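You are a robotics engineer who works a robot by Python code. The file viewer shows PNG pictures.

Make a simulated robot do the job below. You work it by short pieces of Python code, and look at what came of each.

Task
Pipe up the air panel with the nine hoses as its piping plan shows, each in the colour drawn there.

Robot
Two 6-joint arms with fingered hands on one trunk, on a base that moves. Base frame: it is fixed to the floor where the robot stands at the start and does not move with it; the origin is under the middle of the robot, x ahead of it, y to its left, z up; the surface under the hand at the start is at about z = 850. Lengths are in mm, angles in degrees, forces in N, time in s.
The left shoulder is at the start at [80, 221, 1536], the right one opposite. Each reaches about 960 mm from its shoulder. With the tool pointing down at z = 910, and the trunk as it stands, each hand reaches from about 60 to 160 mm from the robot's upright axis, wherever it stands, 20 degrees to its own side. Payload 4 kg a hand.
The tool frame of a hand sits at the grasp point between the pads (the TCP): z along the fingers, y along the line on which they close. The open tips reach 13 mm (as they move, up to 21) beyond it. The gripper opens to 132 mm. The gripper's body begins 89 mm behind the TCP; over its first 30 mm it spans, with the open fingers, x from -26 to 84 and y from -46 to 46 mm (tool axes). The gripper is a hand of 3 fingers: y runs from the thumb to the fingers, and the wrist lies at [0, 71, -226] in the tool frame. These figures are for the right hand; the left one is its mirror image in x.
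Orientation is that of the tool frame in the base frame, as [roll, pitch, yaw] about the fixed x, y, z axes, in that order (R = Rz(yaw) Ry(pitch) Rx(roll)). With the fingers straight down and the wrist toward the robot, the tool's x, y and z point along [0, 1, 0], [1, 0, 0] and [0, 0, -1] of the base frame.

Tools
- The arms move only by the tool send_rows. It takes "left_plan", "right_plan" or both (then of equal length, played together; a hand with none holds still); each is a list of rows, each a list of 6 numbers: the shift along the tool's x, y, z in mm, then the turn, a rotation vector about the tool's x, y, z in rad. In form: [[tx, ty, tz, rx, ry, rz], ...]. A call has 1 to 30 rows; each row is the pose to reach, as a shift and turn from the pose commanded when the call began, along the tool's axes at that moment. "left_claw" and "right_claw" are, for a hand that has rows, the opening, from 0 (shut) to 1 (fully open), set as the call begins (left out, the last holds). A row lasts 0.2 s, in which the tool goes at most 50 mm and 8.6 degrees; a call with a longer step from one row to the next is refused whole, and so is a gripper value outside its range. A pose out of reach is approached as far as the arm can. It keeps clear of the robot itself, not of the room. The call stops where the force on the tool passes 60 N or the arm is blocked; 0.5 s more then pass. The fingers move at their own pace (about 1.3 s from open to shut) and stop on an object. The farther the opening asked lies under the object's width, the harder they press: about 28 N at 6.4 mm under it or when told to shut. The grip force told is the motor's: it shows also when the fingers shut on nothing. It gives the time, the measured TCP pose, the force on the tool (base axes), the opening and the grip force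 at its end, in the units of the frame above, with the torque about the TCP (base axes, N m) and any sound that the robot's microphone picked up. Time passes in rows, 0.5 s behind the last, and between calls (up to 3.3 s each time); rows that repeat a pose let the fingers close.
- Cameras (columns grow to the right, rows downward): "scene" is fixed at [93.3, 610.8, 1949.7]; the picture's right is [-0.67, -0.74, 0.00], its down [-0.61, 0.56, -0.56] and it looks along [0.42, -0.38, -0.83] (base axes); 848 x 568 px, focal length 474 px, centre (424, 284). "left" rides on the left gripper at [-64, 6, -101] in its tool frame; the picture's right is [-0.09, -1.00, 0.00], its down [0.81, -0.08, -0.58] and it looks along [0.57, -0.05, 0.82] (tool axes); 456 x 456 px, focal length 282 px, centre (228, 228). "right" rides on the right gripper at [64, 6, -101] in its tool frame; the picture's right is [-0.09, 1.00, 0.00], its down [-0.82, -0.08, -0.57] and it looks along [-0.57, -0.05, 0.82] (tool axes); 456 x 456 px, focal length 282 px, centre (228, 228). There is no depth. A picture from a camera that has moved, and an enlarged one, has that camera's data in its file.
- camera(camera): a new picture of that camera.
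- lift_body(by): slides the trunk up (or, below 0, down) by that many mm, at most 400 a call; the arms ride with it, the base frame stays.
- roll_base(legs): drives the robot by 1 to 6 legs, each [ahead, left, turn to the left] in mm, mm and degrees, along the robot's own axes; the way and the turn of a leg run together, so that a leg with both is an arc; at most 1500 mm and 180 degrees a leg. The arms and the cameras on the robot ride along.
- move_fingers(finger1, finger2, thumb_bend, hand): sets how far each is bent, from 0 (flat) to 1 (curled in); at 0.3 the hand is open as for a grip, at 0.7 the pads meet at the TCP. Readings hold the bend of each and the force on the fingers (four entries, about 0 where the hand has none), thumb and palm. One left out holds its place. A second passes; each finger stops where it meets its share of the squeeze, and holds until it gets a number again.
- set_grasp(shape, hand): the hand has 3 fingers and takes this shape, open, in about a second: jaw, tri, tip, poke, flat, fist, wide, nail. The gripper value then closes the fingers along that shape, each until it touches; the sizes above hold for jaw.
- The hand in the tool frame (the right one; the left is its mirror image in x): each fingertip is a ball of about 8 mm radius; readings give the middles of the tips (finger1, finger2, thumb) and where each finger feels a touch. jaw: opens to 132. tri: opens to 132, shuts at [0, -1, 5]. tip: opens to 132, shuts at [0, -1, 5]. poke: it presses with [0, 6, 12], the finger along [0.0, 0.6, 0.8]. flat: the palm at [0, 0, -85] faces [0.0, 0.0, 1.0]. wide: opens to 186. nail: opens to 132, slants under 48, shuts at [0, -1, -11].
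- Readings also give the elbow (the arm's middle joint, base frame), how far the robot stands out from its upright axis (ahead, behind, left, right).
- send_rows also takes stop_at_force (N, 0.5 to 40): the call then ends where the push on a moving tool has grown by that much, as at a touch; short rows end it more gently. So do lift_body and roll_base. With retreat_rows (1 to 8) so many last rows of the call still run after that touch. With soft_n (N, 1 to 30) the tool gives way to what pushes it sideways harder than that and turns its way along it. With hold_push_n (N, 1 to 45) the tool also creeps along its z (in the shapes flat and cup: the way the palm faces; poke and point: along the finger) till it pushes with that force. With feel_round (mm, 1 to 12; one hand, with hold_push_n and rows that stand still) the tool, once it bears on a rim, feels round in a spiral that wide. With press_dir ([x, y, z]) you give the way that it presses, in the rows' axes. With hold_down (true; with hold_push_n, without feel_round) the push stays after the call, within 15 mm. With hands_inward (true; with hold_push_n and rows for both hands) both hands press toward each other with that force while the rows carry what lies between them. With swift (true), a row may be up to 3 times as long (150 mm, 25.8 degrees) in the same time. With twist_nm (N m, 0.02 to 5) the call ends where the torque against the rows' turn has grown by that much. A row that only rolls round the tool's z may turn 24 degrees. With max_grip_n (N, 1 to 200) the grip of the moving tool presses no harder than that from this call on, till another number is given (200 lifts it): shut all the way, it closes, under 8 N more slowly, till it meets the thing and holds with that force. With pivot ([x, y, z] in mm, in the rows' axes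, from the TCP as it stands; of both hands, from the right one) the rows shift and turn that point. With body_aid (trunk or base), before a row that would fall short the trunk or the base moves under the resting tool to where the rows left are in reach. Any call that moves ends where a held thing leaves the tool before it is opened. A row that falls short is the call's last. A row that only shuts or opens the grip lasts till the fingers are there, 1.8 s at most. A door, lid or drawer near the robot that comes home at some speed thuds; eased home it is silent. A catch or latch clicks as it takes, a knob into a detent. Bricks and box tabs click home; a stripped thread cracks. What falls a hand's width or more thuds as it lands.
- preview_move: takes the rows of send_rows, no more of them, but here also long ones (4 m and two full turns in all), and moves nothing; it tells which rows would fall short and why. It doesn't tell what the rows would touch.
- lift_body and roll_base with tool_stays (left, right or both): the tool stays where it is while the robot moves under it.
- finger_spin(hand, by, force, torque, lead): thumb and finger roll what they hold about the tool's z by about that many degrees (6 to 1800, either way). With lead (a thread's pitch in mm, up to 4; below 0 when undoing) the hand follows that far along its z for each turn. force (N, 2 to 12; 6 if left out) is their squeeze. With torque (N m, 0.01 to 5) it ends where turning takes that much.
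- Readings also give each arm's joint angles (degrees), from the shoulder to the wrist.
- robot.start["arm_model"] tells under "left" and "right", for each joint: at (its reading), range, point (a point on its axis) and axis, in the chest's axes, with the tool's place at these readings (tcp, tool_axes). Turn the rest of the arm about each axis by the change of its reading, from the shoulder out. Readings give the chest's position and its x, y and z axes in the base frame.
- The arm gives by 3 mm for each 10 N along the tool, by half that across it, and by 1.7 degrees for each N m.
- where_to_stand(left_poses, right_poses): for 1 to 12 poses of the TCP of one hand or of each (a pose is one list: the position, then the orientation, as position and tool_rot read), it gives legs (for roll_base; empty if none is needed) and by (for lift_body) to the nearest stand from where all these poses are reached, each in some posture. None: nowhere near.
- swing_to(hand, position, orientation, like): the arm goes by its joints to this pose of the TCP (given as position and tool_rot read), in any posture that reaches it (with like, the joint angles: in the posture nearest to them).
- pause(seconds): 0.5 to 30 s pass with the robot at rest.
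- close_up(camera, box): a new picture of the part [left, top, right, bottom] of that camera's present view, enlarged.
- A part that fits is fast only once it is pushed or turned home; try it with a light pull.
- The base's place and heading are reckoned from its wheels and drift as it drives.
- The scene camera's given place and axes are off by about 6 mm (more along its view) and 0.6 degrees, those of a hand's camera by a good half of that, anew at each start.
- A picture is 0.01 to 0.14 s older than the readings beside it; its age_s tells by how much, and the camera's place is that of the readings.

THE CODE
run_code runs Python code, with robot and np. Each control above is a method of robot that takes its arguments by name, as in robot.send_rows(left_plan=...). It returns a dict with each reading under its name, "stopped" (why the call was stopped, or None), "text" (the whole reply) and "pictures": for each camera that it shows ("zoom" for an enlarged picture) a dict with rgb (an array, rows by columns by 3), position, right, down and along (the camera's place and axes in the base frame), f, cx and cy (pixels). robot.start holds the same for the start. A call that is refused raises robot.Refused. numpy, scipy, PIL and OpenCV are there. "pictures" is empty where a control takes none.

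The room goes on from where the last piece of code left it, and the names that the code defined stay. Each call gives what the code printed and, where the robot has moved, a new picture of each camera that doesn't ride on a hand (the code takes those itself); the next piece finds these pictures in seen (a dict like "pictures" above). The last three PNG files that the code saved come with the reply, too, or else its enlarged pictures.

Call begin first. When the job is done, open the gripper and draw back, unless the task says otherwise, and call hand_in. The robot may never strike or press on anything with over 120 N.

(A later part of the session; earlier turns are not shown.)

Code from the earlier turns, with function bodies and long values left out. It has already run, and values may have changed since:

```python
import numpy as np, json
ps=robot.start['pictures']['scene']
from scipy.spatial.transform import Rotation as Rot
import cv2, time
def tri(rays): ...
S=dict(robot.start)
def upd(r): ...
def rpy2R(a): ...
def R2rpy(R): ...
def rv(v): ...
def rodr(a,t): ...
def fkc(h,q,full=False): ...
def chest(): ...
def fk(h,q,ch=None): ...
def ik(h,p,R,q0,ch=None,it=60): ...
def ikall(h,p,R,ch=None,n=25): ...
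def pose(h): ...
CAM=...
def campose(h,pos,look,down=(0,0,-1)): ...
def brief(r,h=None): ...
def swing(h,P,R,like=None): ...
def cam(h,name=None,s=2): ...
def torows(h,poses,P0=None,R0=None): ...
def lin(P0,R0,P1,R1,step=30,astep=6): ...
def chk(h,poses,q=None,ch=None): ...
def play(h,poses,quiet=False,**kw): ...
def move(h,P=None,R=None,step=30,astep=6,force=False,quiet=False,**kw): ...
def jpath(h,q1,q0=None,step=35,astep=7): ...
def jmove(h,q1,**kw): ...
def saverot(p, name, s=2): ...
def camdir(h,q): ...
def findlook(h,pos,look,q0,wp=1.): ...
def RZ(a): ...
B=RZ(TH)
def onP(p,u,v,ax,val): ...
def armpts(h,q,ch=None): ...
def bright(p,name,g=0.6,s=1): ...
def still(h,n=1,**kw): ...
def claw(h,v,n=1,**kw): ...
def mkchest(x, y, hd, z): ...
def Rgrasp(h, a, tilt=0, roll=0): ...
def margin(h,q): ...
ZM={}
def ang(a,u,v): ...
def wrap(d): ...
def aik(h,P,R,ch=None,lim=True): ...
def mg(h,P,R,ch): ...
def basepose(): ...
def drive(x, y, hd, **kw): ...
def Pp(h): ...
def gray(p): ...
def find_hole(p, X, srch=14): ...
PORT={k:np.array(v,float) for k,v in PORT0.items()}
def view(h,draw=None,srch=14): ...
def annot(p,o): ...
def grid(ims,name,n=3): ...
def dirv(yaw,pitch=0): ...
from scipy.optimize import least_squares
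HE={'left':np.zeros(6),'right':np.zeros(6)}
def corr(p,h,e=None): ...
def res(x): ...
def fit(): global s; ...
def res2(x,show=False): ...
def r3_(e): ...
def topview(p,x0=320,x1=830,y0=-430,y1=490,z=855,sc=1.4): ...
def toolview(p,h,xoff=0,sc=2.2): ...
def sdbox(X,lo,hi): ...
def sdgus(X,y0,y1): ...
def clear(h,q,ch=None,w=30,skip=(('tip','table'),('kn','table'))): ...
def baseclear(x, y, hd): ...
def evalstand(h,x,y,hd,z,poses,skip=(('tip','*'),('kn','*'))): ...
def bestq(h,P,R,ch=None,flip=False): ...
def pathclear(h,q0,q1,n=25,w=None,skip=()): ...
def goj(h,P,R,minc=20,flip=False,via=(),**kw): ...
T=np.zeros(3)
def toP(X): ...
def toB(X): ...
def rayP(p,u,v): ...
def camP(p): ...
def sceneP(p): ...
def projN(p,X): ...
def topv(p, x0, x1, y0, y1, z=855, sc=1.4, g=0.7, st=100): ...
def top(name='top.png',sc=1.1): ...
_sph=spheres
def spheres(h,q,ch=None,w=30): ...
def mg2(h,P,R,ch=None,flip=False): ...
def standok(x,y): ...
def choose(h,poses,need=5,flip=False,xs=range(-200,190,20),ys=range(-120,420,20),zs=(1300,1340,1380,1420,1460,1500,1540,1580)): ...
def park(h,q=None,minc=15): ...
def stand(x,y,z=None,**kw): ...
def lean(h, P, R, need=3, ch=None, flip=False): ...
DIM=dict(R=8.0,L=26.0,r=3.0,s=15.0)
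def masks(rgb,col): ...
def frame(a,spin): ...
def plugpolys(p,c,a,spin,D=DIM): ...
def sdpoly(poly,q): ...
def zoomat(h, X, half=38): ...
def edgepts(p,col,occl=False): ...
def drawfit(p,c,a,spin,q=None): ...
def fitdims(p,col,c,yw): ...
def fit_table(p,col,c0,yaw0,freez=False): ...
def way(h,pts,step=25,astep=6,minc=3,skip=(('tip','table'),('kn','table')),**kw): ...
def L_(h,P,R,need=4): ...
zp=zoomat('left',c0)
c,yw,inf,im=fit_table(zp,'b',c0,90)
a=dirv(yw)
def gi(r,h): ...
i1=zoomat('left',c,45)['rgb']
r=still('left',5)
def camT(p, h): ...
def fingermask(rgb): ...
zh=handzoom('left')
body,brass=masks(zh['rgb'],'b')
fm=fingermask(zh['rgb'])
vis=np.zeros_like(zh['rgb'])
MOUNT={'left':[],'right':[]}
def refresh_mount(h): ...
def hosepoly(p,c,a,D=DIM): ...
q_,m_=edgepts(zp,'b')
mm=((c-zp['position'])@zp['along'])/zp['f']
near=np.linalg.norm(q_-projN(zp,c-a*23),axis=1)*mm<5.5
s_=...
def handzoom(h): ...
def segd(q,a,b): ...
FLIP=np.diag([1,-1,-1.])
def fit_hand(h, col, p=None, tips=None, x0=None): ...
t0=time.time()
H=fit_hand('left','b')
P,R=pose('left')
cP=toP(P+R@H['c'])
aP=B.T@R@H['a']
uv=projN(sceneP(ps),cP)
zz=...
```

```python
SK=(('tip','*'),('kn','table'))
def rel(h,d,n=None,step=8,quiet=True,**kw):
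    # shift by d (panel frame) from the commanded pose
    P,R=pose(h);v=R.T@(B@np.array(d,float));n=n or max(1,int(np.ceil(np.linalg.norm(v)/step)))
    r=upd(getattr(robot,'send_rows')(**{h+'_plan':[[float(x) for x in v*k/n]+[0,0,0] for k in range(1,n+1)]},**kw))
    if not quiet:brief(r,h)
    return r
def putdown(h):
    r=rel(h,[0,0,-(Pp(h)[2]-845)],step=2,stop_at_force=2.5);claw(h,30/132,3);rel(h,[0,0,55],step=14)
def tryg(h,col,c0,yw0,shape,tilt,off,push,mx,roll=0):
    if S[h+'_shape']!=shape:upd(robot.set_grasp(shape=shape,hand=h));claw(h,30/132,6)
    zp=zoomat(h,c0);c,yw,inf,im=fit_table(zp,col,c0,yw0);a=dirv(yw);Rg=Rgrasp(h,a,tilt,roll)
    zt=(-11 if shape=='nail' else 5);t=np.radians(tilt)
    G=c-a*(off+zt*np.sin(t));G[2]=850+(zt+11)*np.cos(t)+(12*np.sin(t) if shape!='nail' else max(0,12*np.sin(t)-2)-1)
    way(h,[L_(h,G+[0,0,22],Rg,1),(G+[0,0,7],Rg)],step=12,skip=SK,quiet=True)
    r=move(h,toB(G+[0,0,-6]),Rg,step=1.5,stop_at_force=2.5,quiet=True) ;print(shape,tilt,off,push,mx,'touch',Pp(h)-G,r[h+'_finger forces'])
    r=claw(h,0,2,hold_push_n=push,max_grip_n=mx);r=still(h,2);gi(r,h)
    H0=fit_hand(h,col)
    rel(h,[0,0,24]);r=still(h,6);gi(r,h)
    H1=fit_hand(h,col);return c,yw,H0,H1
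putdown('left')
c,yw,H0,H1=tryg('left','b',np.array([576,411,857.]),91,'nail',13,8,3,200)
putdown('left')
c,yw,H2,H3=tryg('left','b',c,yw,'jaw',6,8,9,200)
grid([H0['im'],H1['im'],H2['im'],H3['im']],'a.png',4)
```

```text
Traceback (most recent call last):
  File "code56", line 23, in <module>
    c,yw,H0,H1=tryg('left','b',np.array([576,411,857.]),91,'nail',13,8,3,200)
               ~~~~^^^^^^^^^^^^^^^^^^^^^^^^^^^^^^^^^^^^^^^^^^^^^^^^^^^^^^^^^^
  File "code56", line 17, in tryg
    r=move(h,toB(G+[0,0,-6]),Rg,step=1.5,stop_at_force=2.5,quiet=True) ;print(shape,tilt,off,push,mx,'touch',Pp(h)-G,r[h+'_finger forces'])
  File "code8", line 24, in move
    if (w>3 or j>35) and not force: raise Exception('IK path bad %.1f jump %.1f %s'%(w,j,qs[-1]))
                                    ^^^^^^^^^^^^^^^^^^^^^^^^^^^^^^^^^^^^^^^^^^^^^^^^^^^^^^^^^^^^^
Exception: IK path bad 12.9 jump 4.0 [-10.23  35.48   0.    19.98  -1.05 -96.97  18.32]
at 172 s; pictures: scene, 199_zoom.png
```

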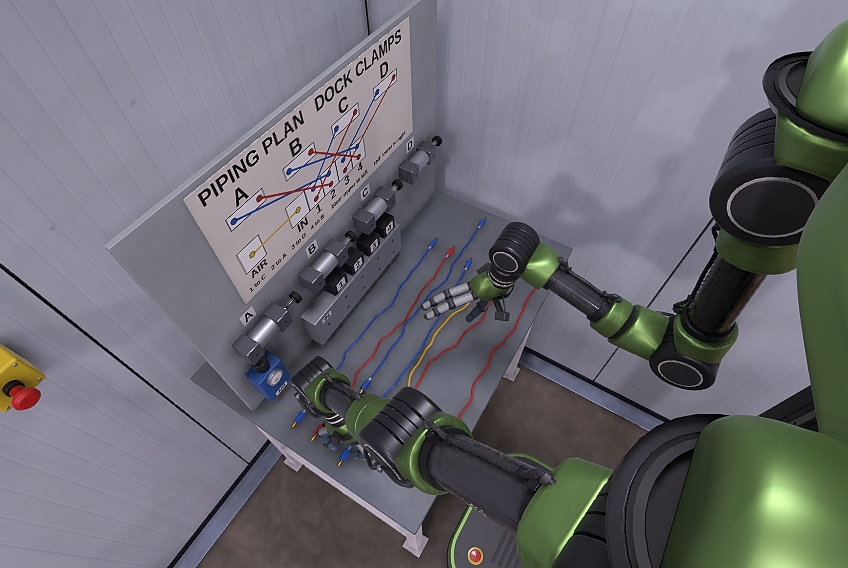

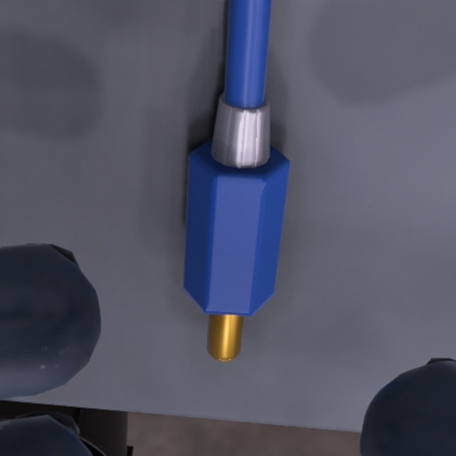

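```python
def mg2(h,P,R,ch=None,flip=False):
    q=bestq(h,P,R,ch,flip)
    if q is None:return -99
    return min(margin(h,q),(q[3]-26)*.5)
rel('left',[0,0,70],step=15);upd(robot.lift_body(by=-25));print(S['chest position'],Pp('left'))
c,yw,H0,H1=tryg('left','b',np.array([576,411,857.]),91,'nail',13,8,3,200)
putdown('left')
c,yw,H2,H3=tryg('left','b',c,yw,'jaw',6,8,9,200)
grid([H0['im'],H1['im'],H2['im'],H3['im']],'a.png',4)
```

```text
[-6.2, 243.6, 1555.7] [579.08 403.06 881.9 ]
t=178 stop=stopped in row 8 (left hand): the force on the tool changed by as much as was asked; the commanded pose now lies on the row's line, as far along as the tool got | l p=[438.7, 548.8, 850.3] rpy=[-179.9, -13.4, 109.0] F=[-0.6, -0.9, 3.2] w=29.8 g=0.0
nail 13 8 3 200 touch [ 1.91 -1.45  0.6 ] [2.4, 0.0, 0.0, 0.0, 0.1, 0.0]
  w 7.0 g 27.7 [[-12.0, 11.0, -10.8], [11.9, 12.1, -9.8], [0.7, -9.5, -14.6]] [12.4, 12.7, 0.0, 0.1, 21.9, 0.0] [[-11.5, 7.6, -9.4], [12.0, 6.7, -6.1], [-0.4, -4.6, -10.2]]
  in hand: c [ -2.63   0.97 -18.26] tip [ 24.29  -0.57 -15.09] yaw 3.3 pitch -6.7 spin -54 rms 0.38 n 217
  w 5.9 g 19.4 [[-11.7, 11.1, -10.3], [11.9, 12.1, -9.8], [0.0, -9.0, -13.3]] [5.7, 9.3, 0.1, 0.0, 15.1, 0.0] [[-8.9, 6.0, -8.9], [11.1, 6.4, -6.4], [0.2, -4.9, -10.1]]
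  in hand: c [13.55  0.46 -4.32] tip [40.36 -2.14 -0.89] yaw 5.5 pitch -7.2 spin 11 rms 0.23 n 236
t=196 stop=stopped in row 8 (left hand): the force on the tool changed by as much as was asked; the commanded pose now lies on the row's line, as far along as the tool got | l p=[439.4, 548.0, 866.0] rpy=[179.9, -6.2, 107.5] F=[-0.3, 0.5, 0.9] w=30.1 g=0.1
jaw 6 8 9 200 touch [ 0.06 -0.26 -1.17] [0.7, 0.0, 0.1, 0.0, 0.1, 0.0]
  w 7.0 g 4.6 [[-11.4, 10.0, 4.9], [12.4, 11.3, 6.0], [0.1, -14.0, 3.7]] [2.6, 5.9, 0.0, 0.1, 8.5, 0.1] [[-12.5, 4.7, 9.7], [10.2, 6.1, 7.9], [-1.0, -8.8, 8.1]]
  in hand: c [12.01 -0.77 10.54] tip [38.98 -1.84 13.49] yaw 2.3 pitch -6.2 spin -59 rms 0.14 n 264
  w 6.1 g 5.2 [[-11.4, 10.0, 4.9], [12.4, 11.3, 6.0], [0.1, -14.0, 3.7]] [1.3, 2.8, 0.0, 0.0, 4.5, 0.0] [[-10.6, 4.1, 7.5], [11.2, 5.2, 9.2], [0.5, -7.8, 8.6]]
  in hand: c [12.22 -0.97 12.34] tip [39.11 -2.63 15.75] yaw 3.5 pitch -7.2 spin -59 rms 0.15 n 251
at 200 s; pictures: scene, a.png
```

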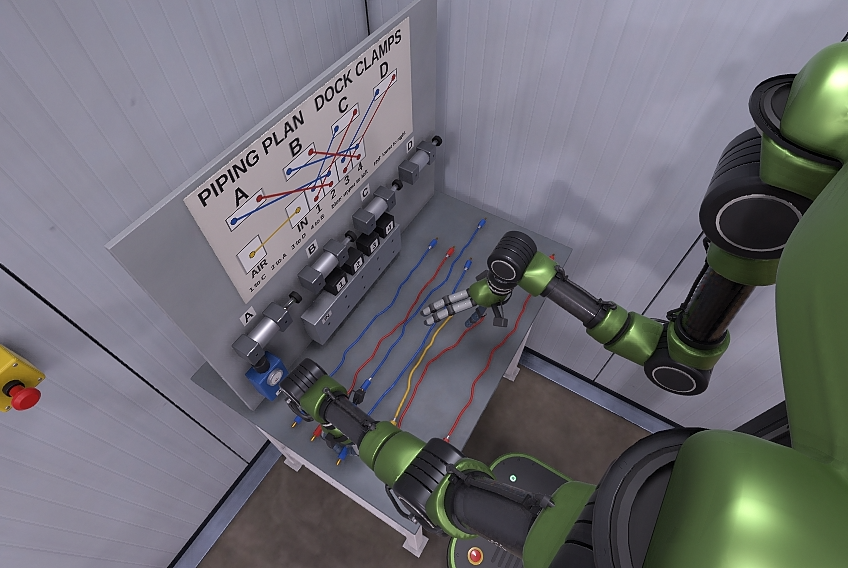

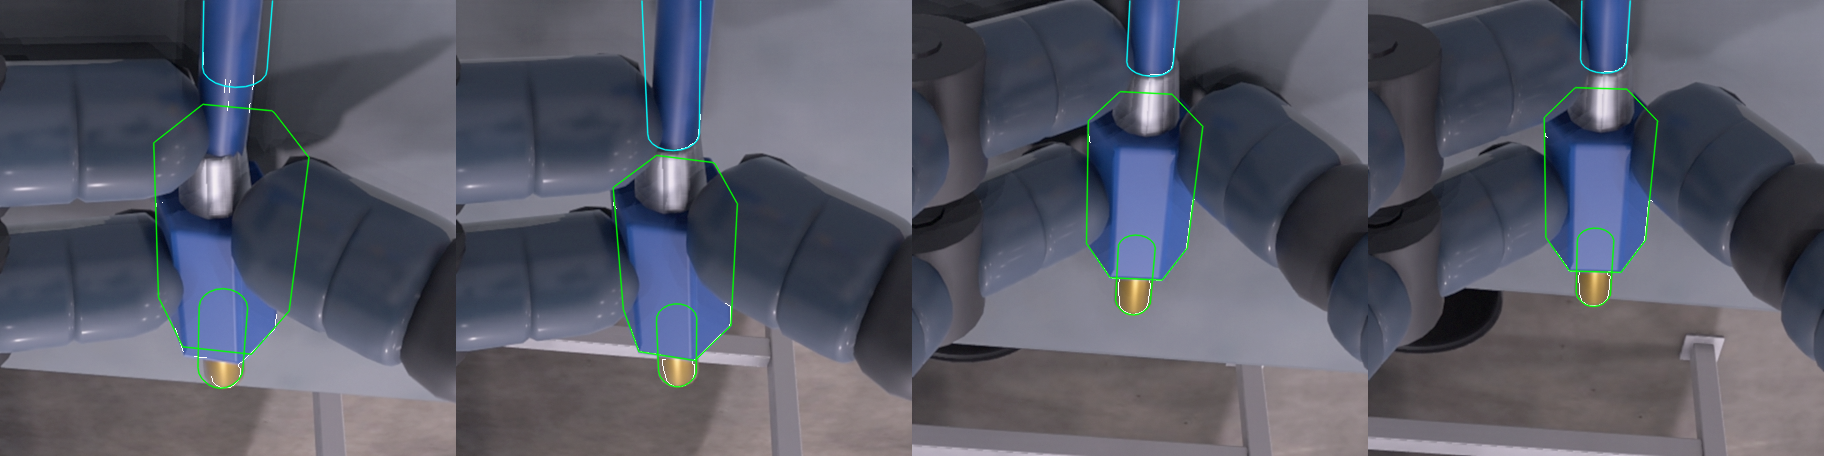

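```python
putdown('left')
c,yw,H0,H1=tryg('left','b',c,yw,'nail',13,3,3,200)
putdown('left')
c,yw,H2,H3=tryg('left','b',c,yw,'nail',16,5,2,14)
grid([H0['im'],H1['im'],H2['im'],H3['im']],'a.png',4);print(c,yw)
```

```text
t=212 stop=stopped in row 7 (left hand): the force on the tool changed by as much as was asked; the commanded pose now lies on the row's line, as far along as the tool got | l p=[436.1, 558.8, 850.5] rpy=[179.7, -12.9, 108.3] F=[0.5, 0.9, 2.4] w=29.8 g=0.0
nail 13 3 3 200 touch [0.32 0.72 0.8 ] [1.3, 0.0, 0.0, 0.0, 0.0, 0.0]
  w 10.2 g 4.7 [[-11.6, 14.2, -10.6], [11.4, 13.6, -11.0], [-0.5, -14.3, -11.5]] [5.3, 2.4, 0.1, 0.0, 4.9, 0.1] [[-13.8, 8.4, -7.5], [12.5, 6.6, -5.8], [-1.7, -7.7, -8.4]]
  in hand: c [ 2.95  0.07 -5.6 ] tip [29.56 -0.09 -0.2 ] yaw 0.4 pitch -11.5 spin 1 rms 0.29 n 346
  w 7.5 g 19.6 [[-12.4, 12.2, -11.6], [12.6, 11.8, -10.5], [1.0, -11.3, -12.4]] [7.3, 8.1, 0.0, 0.0, 14.1, 0.0] [[-10.6, 7.5, -5.3], [9.5, 6.9, -3.4], [0.2, -6.2, -10.6]]
  in hand: c [ 3.39  0.19 -3.47] tip [30.52 -0.79 -3.34] yaw 2.1 pitch -0.3 spin 1 rms 0.26 n 318
t=226 stop=stopped in row 8 (left hand): the force on the tool changed by as much as was asked; the commanded pose now lies on the row's line, as far along as the tool got | l p=[435.3, 560.0, 851.0] rpy=[-179.6, -15.9, 108.1] F=[-0.7, 0.9, 2.9] w=30.2 g=0.0
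nail 16 5 2 14 touch [0.28 1.15 0.69] [2.3, 0.0, 0.0, 0.0, 0.0, 0.1]
  w 9.8 g 14.3 [[-12.1, 12.6, -12.0], [11.4, 13.0, -10.8], [0.2, -12.0, -12.9]] [5.3, 5.1, 0.0, 0.1, 11.4, 0.1] [[-8.5, 8.2, -8.7], [7.9, 6.3, -3.7], [0.0, -6.7, -10.1]]
  in hand: c [ 5.88 -0.02 -2.8 ] tip [32.16 -1.02  3.93] yaw 2.2 pitch -14.4 spin -2 rms 0.28 n 287
  w 7.4 g 14.5 [[-11.1, 12.9, -10.8], [11.0, 10.2, -12.7], [0.2, -10.8, -12.3]] [6.9, 6.0, 0.1, 0.0, 11.2, 0.0] [[-7.2, 7.0, -4.9], [7.7, 5.3, -4.2], [0.6, -7.0, -6.6]]
  in hand: c [ 8.39 -1.26  4.22] tip [34.11 -3.89 12.49] yaw 5.8 pitch -17.8 spin -1 rms 0.34 n 260
[576.81 413.12 857.03] 91.60215070031376
at 231 s; pictures: scene, a.png
```

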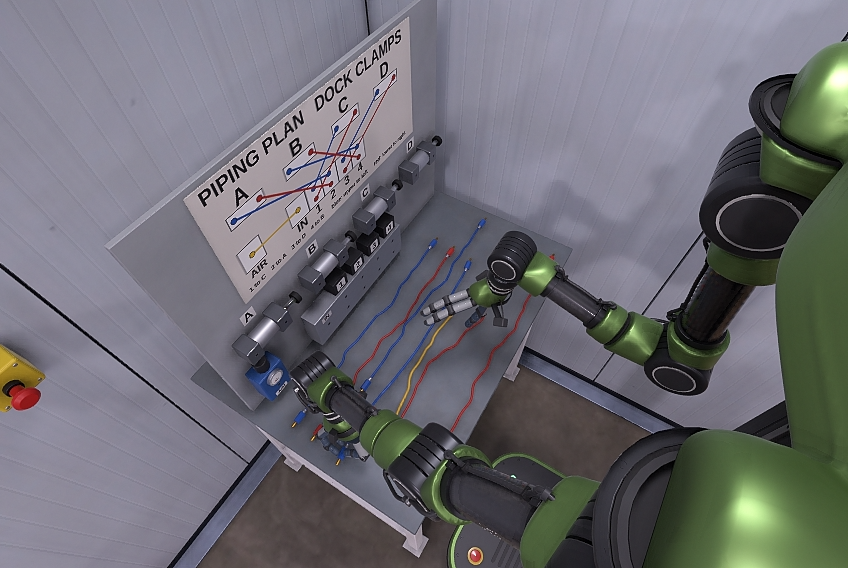

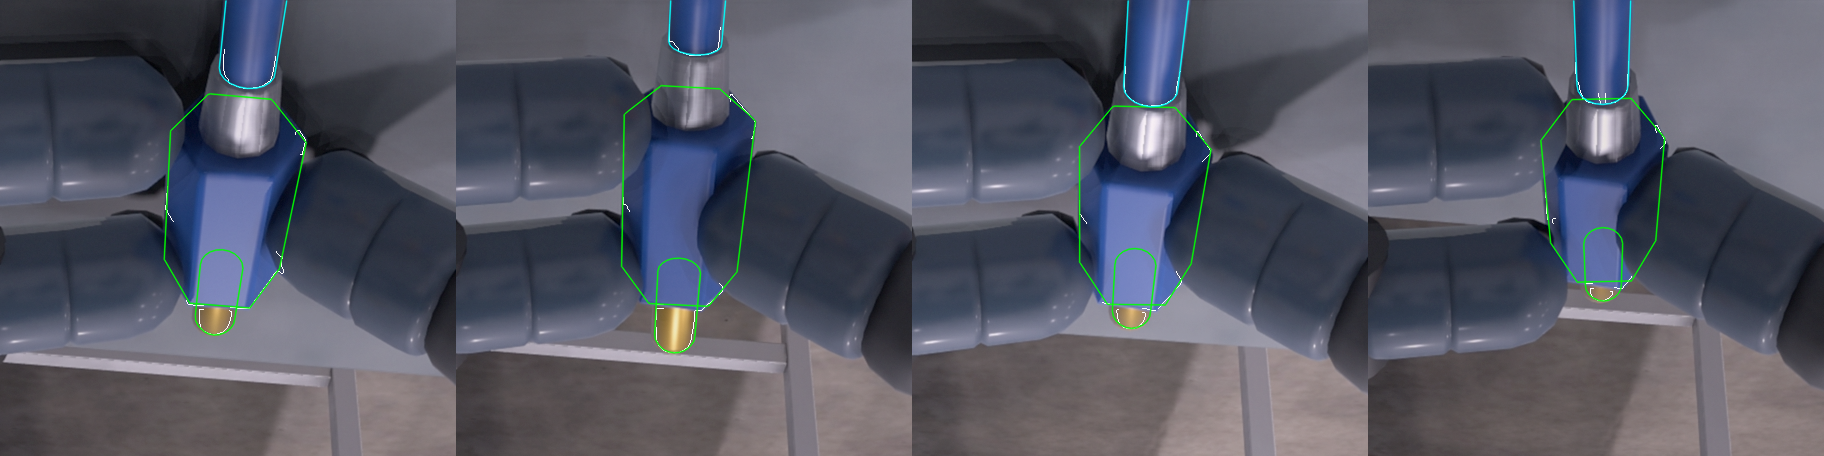

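```python
putdown('left')
upd(robot.set_grasp(shape='jaw',hand='left'));claw('left',30/132,4,max_grip_n=200)
TILT=8
def Gpose(h,c,yw,tilt,off,roll=0):
    a=dirv(yw);t=np.radians(tilt);G=np.array(c,float)-a*(off+5*np.sin(t));G[2]=850+15.3*np.cos(t)+12*np.sin(t)
    return G,Rgrasp(h,a,tilt,roll)
c0=np.array([657,398,857.]);G,Rg=Gpose('left',c0,90,TILT,6)
Pi=PORT['l3']-[23,0,-10];Ri=Rgrasp('left',dirv(0),TILT)
print(choose('left',[(G,Rg),(G+[0,0,20],Rg),(Pi,Ri),(Pi-[60,0,0],Ri)],need=3))
print(choose('left',[(G,Rg),(G+[0,0,20],Rg)],need=3),choose('left',[(Pi,Ri),(Pi-[60,0,0],Ri)]))
print(basepose(),clear('left',bestq('left',G,Rg),skip=SK))
```

```text
(np.float64(3.3), 160, -20, 1555.2)
(np.float64(3.7), 140, 100, 1580) (np.float64(5.1), 180, 60, 1500)
Traceback (most recent call last):
  File "code42", line 28, in clear
    L,N=spheres(h,q,ch,w);X=L[:,:3];best=(1e9,None,None)
        ~~~~~~~^^^^^^^^^^
  File "code45", line 34, in spheres
    L,N=_sph(h,q,ch,w);L[:,:3]-=B.T@T;return L,N
        ~~~~^^^^^^^^^^
  File "code42", line 13, in spheres
    c,C=ch or chest();P,R,pts,axs=fkc(h,q,True);P=c+C@P;R=C@R;pts=c+pts@C.T
                                  ~~~^^^^^^^^^^
  File "code5", line 21, in fkc
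    Ri=rodr(a,np.radians(q[i]-m['at'][i]))
                         ~^^^
TypeError: 'NoneType' object is not subscriptable
at 240 s; pictures: scene
```

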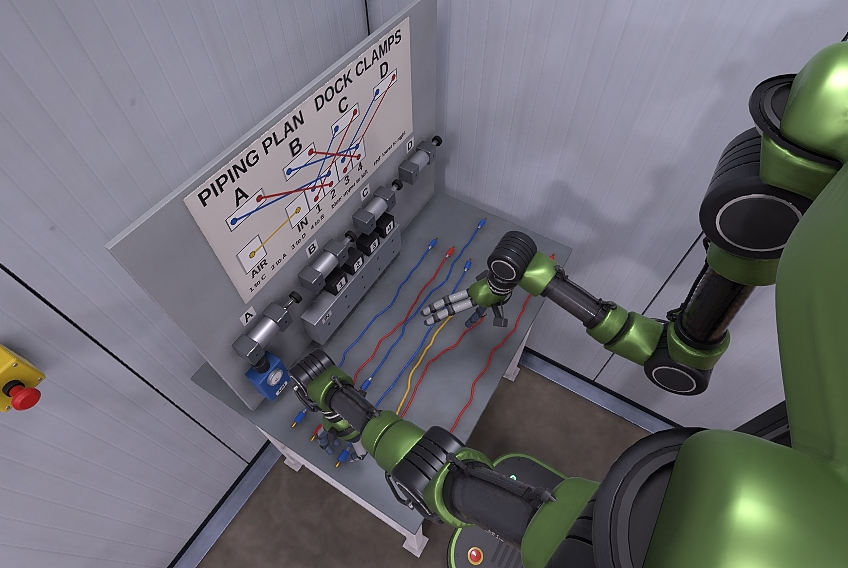

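```python
def other(h): return 'right' if h=='left' else 'left'
def armgap(h,q,q2=None,ch=None):
    A,_=spheres(h,q,ch,40);o=other(h);Bs,_=spheres(o,S[o+'_joint angles'] if q2 is None else q2,ch,S[o+'_grip_width'])
    return float((np.linalg.norm(A[:,None,:3]-Bs[None,:,:3],axis=2)-A[:,None,3]-Bs[None,:,3]).min())
for z_ in(1575,1480):
    ch=mkchest(160,40,0,z_)
    print(z_,[round(mg2('left',P_,R_,ch),1) for P_,R_ in[(G,Rg),(G+[0,0,20],Rg),(Pi,Ri),(Pi-[60,0,0],Ri)]])
ch=mkchest(160,40,0,1480)
for qp in([10,-35,0,140,0,-100,-50],[15,-30,0,140,0,-105,0],[20,-35,0,140,0,-110,-30]):
    L,N=spheres('right',qp,ch,30);print(qp,toP(fk('right',qp,ch)[0]),clear('right',qp,ch,skip=()),armgap('left',bestq('left',Pi-[60,0,0],Ri,ch),qp,ch),L[5])
print(clear('left',bestq('left',Pi,Ri,ch),ch,w=8,skip=SK))
ch=mkchest(160,40,0,1575);print(clear('left',bestq('left',G,Rg,ch),ch,skip=SK))
```

```text
1575 [np.float64(7.8), np.float64(4.0), -99, np.float64(5.7)]
1480 [np.float64(-10.7), np.float64(-14.1), np.float64(10.1), np.float64(4.2)]
[10, -35, 0, 140, 0, -100, -50] [ 479.76 -153.75  991.12] (114.5, 'tip', 'table') 73.51901220309558 [  56.28 -149.96 1150.74   72.  ]
[15, -30, 0, 140, 0, -105, 0] [ 517.19 -256.68 1008.59] (131.5, 'tip', 'table') 127.65234140608811 [  88.16 -141.88 1136.02   72.  ]
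[20, -35, 0, 140, 0, -110, -30] [ 455.94 -212.8   979.06] (104.4, 'tip', 'table') 134.77736263181572 [  64.58 -118.97 1150.78   72.  ]
(3.7, 'kn', 'man')
(-5.6, 'wrist', 'cyl')
at 240 s; pictures: none, as the robot has not moved
```

```python
def spheres(h,q,ch=None,w=30):
    L,N=_sph(h,q,ch,w);L[:,:3]-=B.T@T
    c,C=ch or chest();_,_,pts,axs=fkc(h,q,True);i=N.index('wrist');ax=B.T@C@axs[5];W=L[i].copy();L[i,3]=40
    L=np.vstack([L,np.r_[W[:3]+ax*20,40],np.r_[W[:3]-ax*20,40]]);return L,N+['wrist','wrist']
QPARK=[15,-30,0,140,0,-105,0]
def up(h,z=990):
    P=Pp(h);R=pose(h)[1]
    if P[2]<z-5:way(h,[L_(h,[P[0],P[1],z],R,3)],quiet=True)
upd(robot.lift_body(by=22))
up('left');claw('right',30/132);park('right');park('left')
drive(55,40,0);drive(160,40,0)
def hover(h,c0,yw0,col,tilt=None,off=6,dz=62,roll=0,via=()):
    G,Rg=Gpose(h,c0,yw0,tilt or TILT,off,roll);P,R=L_(h,G+[0,0,dz],Rg,3)
    goj(h,P,R,minc=5,via=via,quiet=True);still(h,1)
    zp=zoomat(h,np.array(c0,float));c,yw,inf,im=fit_table(zp,col,np.array(c0,float),yw0);print('plug',c,round(yw,1),inf)
    return c,yw,im
c,yw,im=hover('left',c0,90,'r',roll=-3)
grid([im,cam('left')['rgb']],'a.png',2)
```

```text
Traceback (most recent call last):
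  File "code61", line 11, in <module>
    up('left');claw('right',30/132);park('right');park('left')
    ~~^^^^^^^^
  File "code61", line 9, in up
    if P[2]<z-5:way(h,[L_(h,[P[0],P[1],z],R,3)],quiet=True)
                ~~~^^^^^^^^^^^^^^^^^^^^^^^^^^^^^^^^^^^^^^^^
  File "code51", line 7, in way
    if w>3 or j>35: raise Exception('IK path bad %.1f jump %.1f'%(w,j))
                    ^^^^^^^^^^^^^^^^^^^^^^^^^^^^^^^^^^^^^^^^^^^^^^^^^^^
Exception: IK path bad 10.3 jump 13.4
at 241 s; pictures: scene
```

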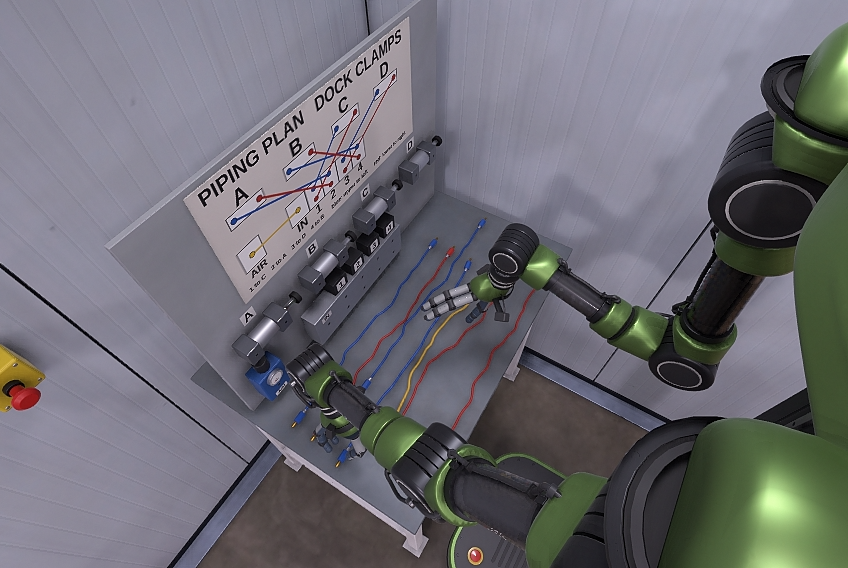

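```python
def near_q(h,Pb,R,q0,ch=None):
    s=aik(h,Pb,R,ch,False)
    if not s:return None
    return min(s,key=lambda q:np.abs(q-q0).sum())
def chk(h,poses,q=None,ch=None):
    q=np.array(S[h+'_joint angles'] if q is None else q,float);worst=0;qs=[];jump=0
    for P,R in poses:
        q2=near_q(h,P,R,q,ch)
        if q2 is None:return 99,0,np.array([q])
        worst=max(worst,-margin(h,q2)*3);jump=max(jump,np.abs(q2-q).max());q=q2;qs.append(q)
    return worst,jump,np.array(qs)
def autolean(h,Pb,R,q0,need=2.5):
    c,C=chest();d=Pb-(c+C@ZM[h]['pts'][1]);d[2]=0;d/=np.linalg.norm(d);ax=np.cross(d,[0,0,1.])
    for l in np.arange(0,60,.5):
        R2=rodr(ax,np.radians(l))@R;q=near_q(h,Pb,R2,q0)
        if q is not None and abs(q[5])<=115-need:return R2,q
    raise Exception('no lean at %s'%toP(Pb))
def plan(h,pts,step=25,astep=6,P0=None,R0=None,q=None,need=2.5):
    if P0 is None:P0,R0=pose(h)
    q=np.array(S[h+'_joint angles'] if q is None else q,float);poses=[];qs=[];last=(P0,R0)
    for P,R in pts:
        R=R0 if R is None else R
        for Pk,Rk in lin(P0,R0,toB(P),R,step,astep):
            Rl,q2=autolean(h,Pk,Rk,q,need)
            if np.abs(q2-q).max()>40 or margin(h,q2)<-.5:raise Exception('joint trouble %s -> %s'%(q,q2))
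            seg=lin(*last,Pk,Rl,step+1,8);poses+=seg;qs+=[q2]*len(seg);q=q2;last=(Pk,Rl)
        P0,R0=toB(P),R
    return poses,qs
def way(h,pts,step=25,astep=6,minc=3,skip=(('tip','table'),('kn','table')),need=2.5,**kw):
    poses,qs=plan(h,pts,step,astep,need=need)
    c=min(clear(h,q,w=S[h+'_grip_width'],skip=skip) for q in qs)
    if c[0]<minc: raise Exception('clearance %s'%(c,))
    g=min(armgap(h,q) for q in qs[::2]+qs[-1:])
    if g<10: raise Exception('arm gap %s'%g)
    return play(h,poses,**kw)
def up(h,z=990):
    P=Pp(h)
    if P[2]<z-5:way(h,[([P[0],P[1],z],None)],quiet=True)
up('left');claw('right',30/132);park('right');park('left')
drive(55,40,0);drive(160,40,0)
def hover(h,c0,yw0,col,tilt=None,off=6,dz=62,roll=0,via=()):
    G,Rg=Gpose(h,c0,yw0,tilt or TILT,off,roll);P,R=L_(h,G+[0,0,dz],Rg,3)
    goj(h,P,R,minc=5,via=via,quiet=True);still(h,1)
    zp=zoomat(h,np.array(c0,float));c,yw,inf,im=fit_table(zp,col,np.array(c0,float),yw0);print('plug',c,round(yw,1),inf)
    return c,yw,im
c,yw,im=hover('left',c0,90,'r',roll=-3)
grid([im,cam('left')['rgb']],'a.png',2)
```

```text
drive None [51.45 41.32  0.  ] [394.0, 290.0, 321.0, 326.0]
drive None [162.23  39.08  -0.5 ] [392.0, 290.0, 323.0, 324.0]
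plug [657.86 400.27 856.99] 89.8 {'n': 232, 'rms': 0.13, 'spin': 4, 'pitch': -1.1}
at 258 s; pictures: scene, a.png
```

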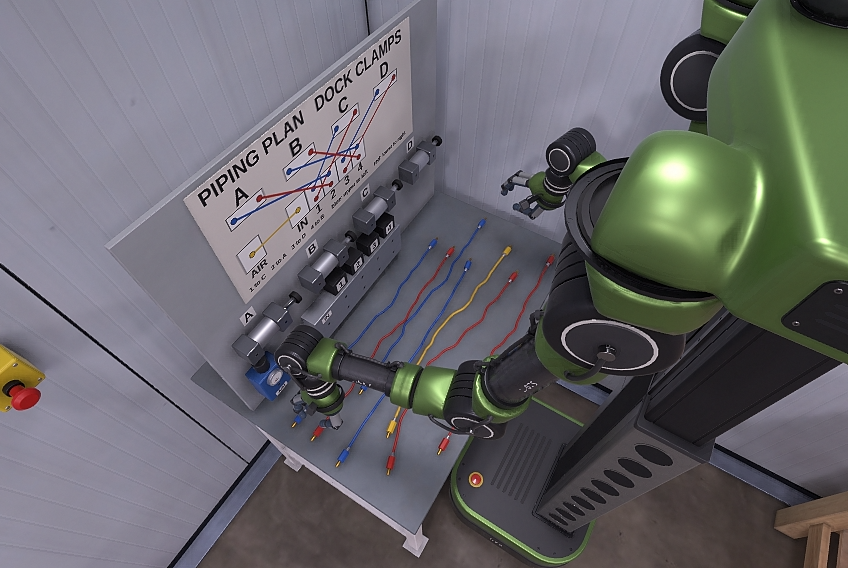

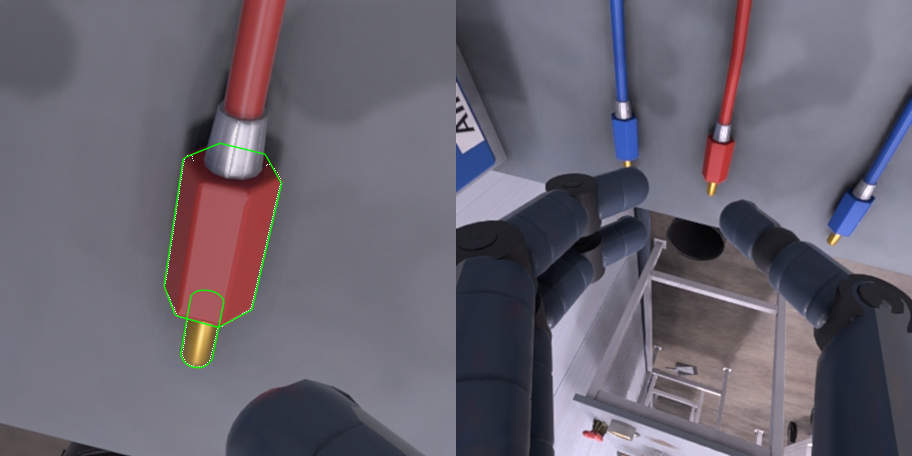

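```python
def grasp(h,c,yw,col,tilt=None,off=6,roll=0,push=8,lift=30,fit=True):
    G,Rg=Gpose(h,c,yw,tilt or TILT,off,roll)
    way(h,[(G+[0,0,22],Rg),(G+[0,0,6],Rg)],step=14,skip=SK,need=.5,quiet=True);still(h,1)
    d=G-Pp(h);r=rel(h,[d[0],d[1],0],1) if np.hypot(d[0],d[1])>1 else None
    r=rel(h,[0,0,-12],step=1.5,stop_at_force=2.5);print('touch',Pp(h)-G,r[h+'_finger forces'],bool(r['stopped']))
    r=claw(h,0,2,hold_push_n=push);r=still(h,1);gi(r,h)
    rel(h,[0,0,12],step=4);way(h,[(Pp(h)+[0,0,lift-12],None)],step=9,quiet=True,skip=SK);r=still(h,2);gi(r,h)
    return fit_hand(h,col) if fit else None
H=grasp('left',c,yw,'r',roll=-3)
grid([H['im'],cam('left')['rgb']],'a.png',2)
```

```text
touch [-0.5   1.39 -0.82] [0.0, 0.0, 0.0, 0.0, 0.2, 0.0] True
  w 5.0 g 4.9 [[-12.3, 11.4, 5.1], [12.1, 11.5, 6.5], [0.1, -11.8, 4.0]] [4.4, 4.1, 0.0, 0.0, 8.5, 0.1] [[-11.4, 6.4, 10.7], [10.8, 5.7, 7.9], [-1.1, -7.6, 9.1]]
  w 4.1 g 4.7 [[-12.3, 11.4, 5.1], [12.1, 11.5, 6.5], [0.1, -11.8, 4.0]] [2.2, 2.7, 0.0, 0.1, 5.0, 0.1] [[-10.9, 4.5, 8.4], [11.3, 6.7, 9.6], [-0.1, -6.1, 7.6]]
  in hand: c [ 8.97  0.67 13.75] tip [35.97 -0.36 16.45] yaw 2.2 pitch -5.7 spin -58 rms 0.15 n 256
at 268 s; pictures: scene, a.png
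```

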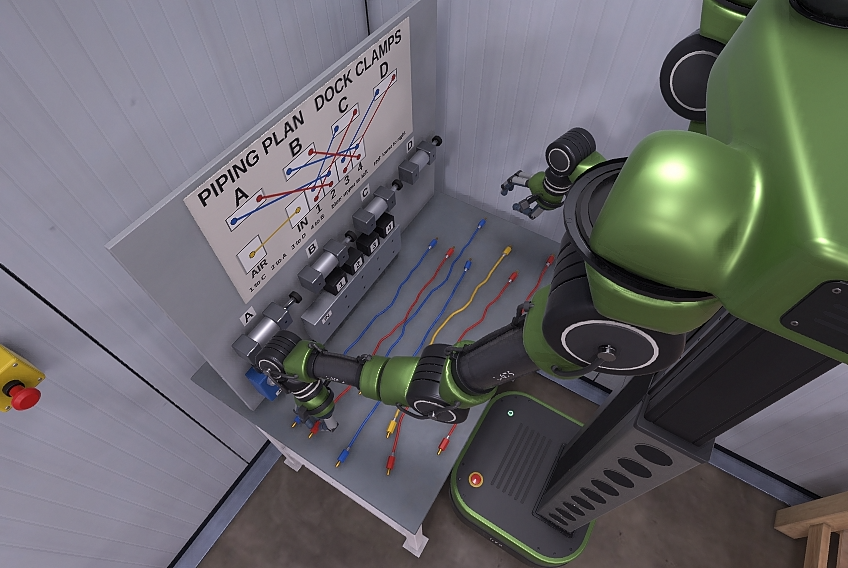

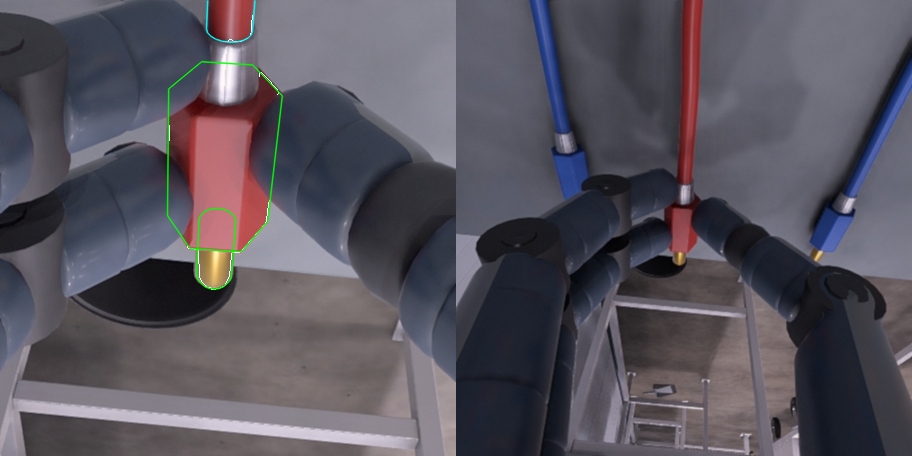

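```python
def Rfor(h,H,a=(1,0,0),roll=0,extra=0):
    # tool rotation (base frame) that points the held plug along a; extra = more lean back
    sx=1 if h=='left' else -1;R0=Rgrasp(h,a,extra,roll);f=np.array([sx,0,0.]);w=np.cross(H['a'],f)
    return R0@rodr(w/max(np.linalg.norm(w),1e-9),np.arccos(np.clip(H['a']@f,-1,1)))
def Pfor(H,R,tip): return np.array(tip,float)-B.T@R@H['tip']
h='left'
way(h,[((625,330,945),Rgrasp(h,dirv(60),TILT)),((630,180,945),Rgrasp(h,dirv(10),TILT)),((660,60,935),Rgrasp(h,dirv(0),TILT))],step=20,astep=5);gi(S,h)
r=upd(robot.lift_body(by=-75,tool_stays='left'));brief(r,h)
R=Rfor(h,H);way(h,[(Pfor(H,R,PORT['l3']+[-50,0,15]),R)],step=15);gi(S,h)
H=fit_hand(h,'r')
grid([H['im'],cam('left')['rgb']],'a.png',2)
```

```text
t=274 stop=None | l p=[614.2, 247.8, 934.0] rpy=[-180.0, -7.9, 16.9] F=[0.1, -0.4, -0.3] w=3.7 g=4.9
  w 3.7 g 4.9 [[-12.3, 11.4, 5.1], [12.1, 11.5, 6.5], [0.1, -11.8, 4.0]] [1.9, 2.5, 0.1, 0.0, 4.8, 0.1] [[-10.6, 4.7, 9.0], [11.5, 6.2, 7.5], [0.3, -6.3, 8.2]]
t=275 stop=None | l p=[614.4, 247.8, 934.3] rpy=[-180.0, -7.9, 16.9] F=[-0.3, 0.3, -0.3] w=3.7 g=4.4
t=277 stop=stopped in row 5 (left hand): the held thing left the tool; the commanded pose is now the measured one | l p=[643.4, 207.3, 933.8] rpy=[-180.0, -6.7, 15.4] F=[-1.2, 0.8, -0.1] w=0.9 g=10.4
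  w 0.9 g 10.4 [[-12.3, 4.9, 3.8], [11.5, 4.7, 4.3], [0.0, -4.5, 1.0]] [0.0, 0.1, 0.0, 0.0, 0.0, 0.1] [[-10.5, 4.8, 9.4], [10.5, 5.6, 8.3], [-0.4, -6.0, 8.6]]
Traceback (most recent call last):
  File "code64", line 11, in <module>
    H=fit_hand(h,'r')
  File "code55", line 26, in fit_hand
    sx=1 if h=='left' else -1;q,m=edgepts(f,col);keep=np.ones(len(q),bool)
                                  ~~~~~~~^^^^^^^
  File "code47", line 38, in edgepts
    q=np.vstack(cs);H,W=m.shape;q=q[(q[:,0]>1)&(q[:,1]>1)&(q[:,0]<W-2)&(q[:,1]<H-2)]
ValueError: need at least one array to concatenate
at 277 s; pictures: scene, 294_zoom.png
```

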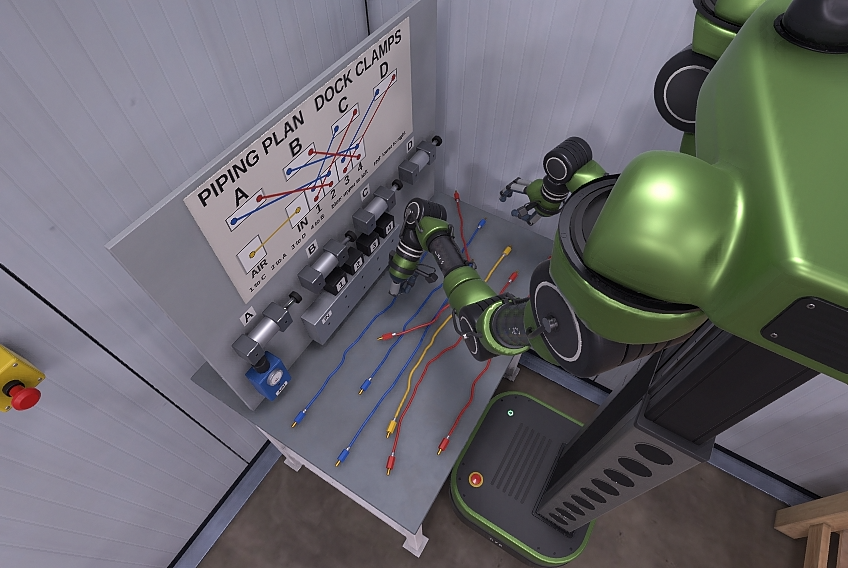

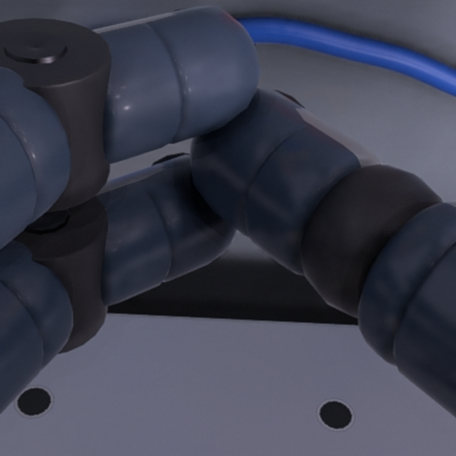

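```python
claw('left',30/132,2);way('left',[((640,60,1000),None)],quiet=True);upd(robot.lift_body(by=75))
park('left',[45,-20,0,130,0,-105,0]);top(sc=1.3);
```

```text
at 285 s; pictures: scene, top.png
```

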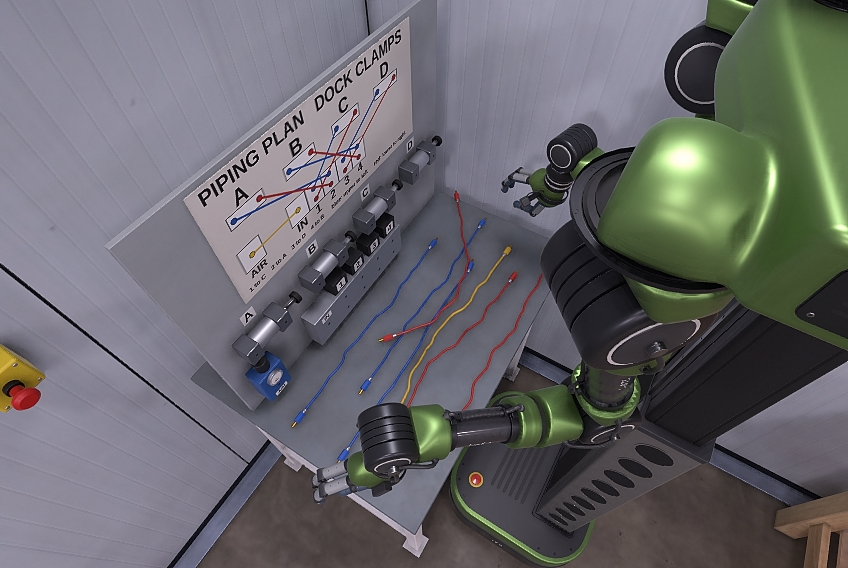

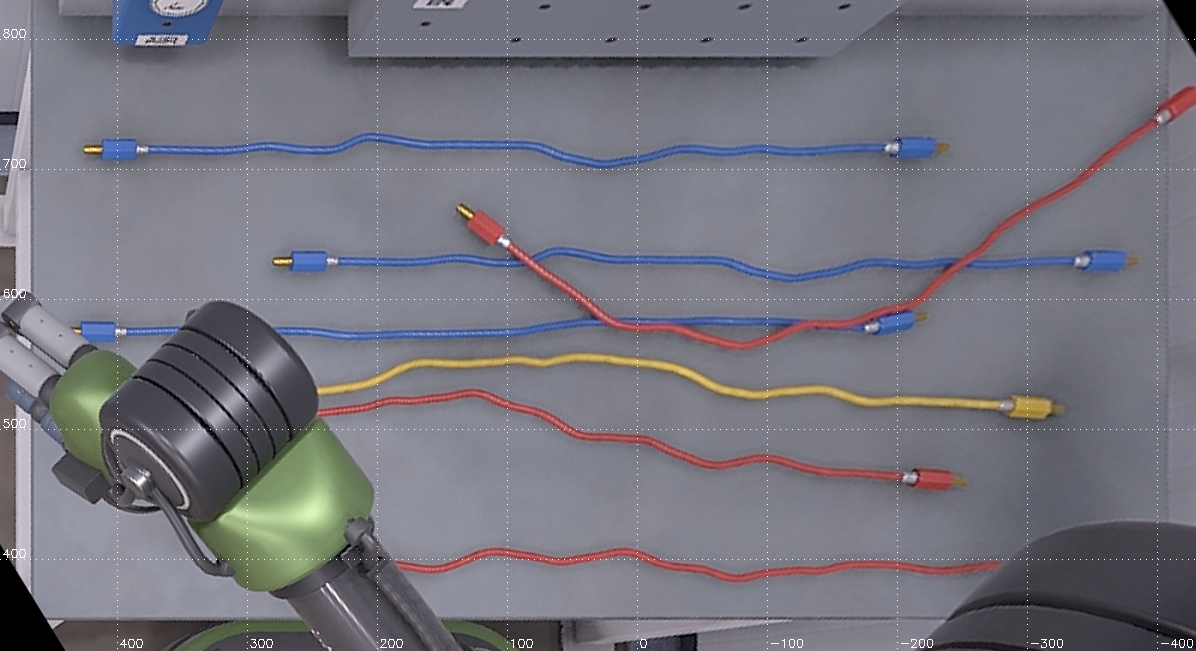

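```python
TILT=9
def Gpose(h,c,yw,tilt,off,roll=0):
    a=dirv(yw);t=np.radians(tilt);G=np.array(c,float)-a*(off-5.5*np.sin(t));G[2]=847.3+13*np.sin(t)
    return G,Rgrasp(h,a,tilt,roll)
for h in('left','right'):
    upd(robot.set_grasp(shape='nail',hand=h));claw(h,26/132,6)
h='left';c0=np.array([657,117,857.]);G,Rg=Gpose(h,c0,47,TILT,6)
print(mg2(h,G,Rg),mg2(h,G+[0,0,20],Rg),clear(h,bestq(h,G,Rg),skip=SK))
print(choose(h,[(G,Rg),(G+[0,0,20],Rg)],need=3))
G2,Rg2=Gpose('right',(680,-320,857),-55,TILT,6);print(mg2('right',G2,Rg2),choose('right',[(G2,Rg2),(G2+[0,0,20],Rg2)],need=3))
```

```text
2.0304124327455213 7.630534578027948 (41.8, 'wrist', 'cyl')
(np.float64(4.4), np.float64(162.32246494130203), np.float64(39.05403148689999), 1580)
5.51358058233869 (np.float64(5.1), np.float64(162.32246494130203), np.float64(39.05403148689999), 1587.4)
at 293 s; pictures: scene
```

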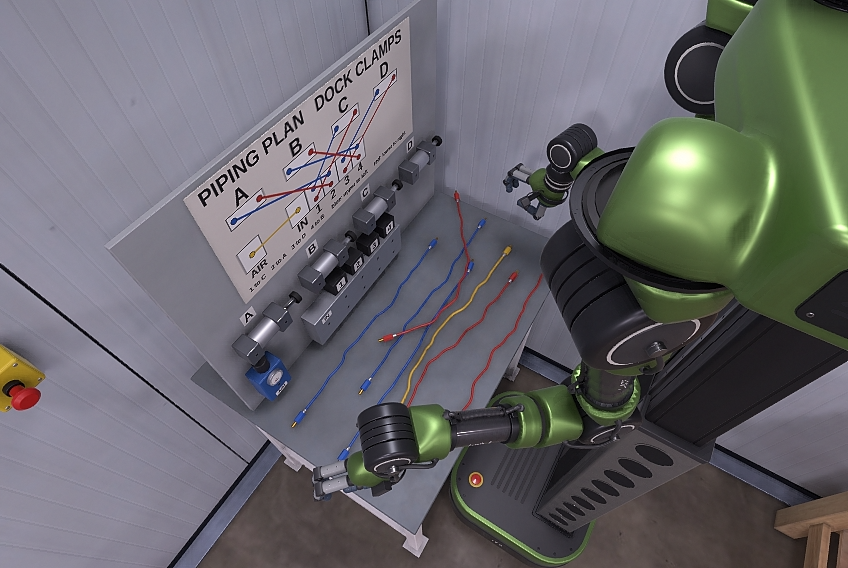

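```python
def trunk(z,**kw):
    d=z-S['chest position'][2];d=min(d,S['trunk travel left (down, up)'][1]-1)
    if abs(d)>3:upd(robot.lift_body(by=float(d),**kw))
def grasp(h,c,yw,col,tilt=None,off=6,roll=0,push=3,lift=30,fit=True,side=0,mx=200):
    G,Rg=Gpose(h,c,yw,tilt or TILT,off,roll);G=G+side*(B.T@Rg[:,1])
    way(h,[(G+[0,0,24],Rg),(G+[0,0,7],Rg)],step=14,skip=SK,need=.5,quiet=True);still(h,1)
    d=G-Pp(h);r=rel(h,[d[0],d[1],0],1) if np.hypot(d[0],d[1])>1 else None
    r=rel(h,[0,0,-13],step=1.5,stop_at_force=2.5);e=Pp(h)-G;print('touch',e,r[h+'_finger forces'],bool(r['stopped']))
    if e[2]>2.8:print('HIGH touch');return None
    r=claw(h,0,2,hold_push_n=push,max_grip_n=mx);r=still(h,1);gi(r,h)
    rel(h,[0,0,12],step=4);way(h,[(Pp(h)+[0,0,lift-12],None)],step=9,quiet=True,skip=SK);r=still(h,6);gi(r,h)
    return fit_hand(h,col) if fit else None
trunk(1572)
c,yw,im=hover('left',c0,47,'r')
HL=grasp('left',c,yw,'r',side=2)
grid([im,HL['im'] if HL else im,cam('left')['rgb']],'a.png',3)
```

```text
plug [654.94 119.59 856.99] 50.8 {'n': 228, 'rms': 0.15, 'spin': 3, 'pitch': -3.0}
touch [0.74 0.51 3.87] [0.0, 0.0, 0.0, 0.1, 0.0, 0.0] True
HIGH touch
at 303 s; pictures: scene, a.png
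```

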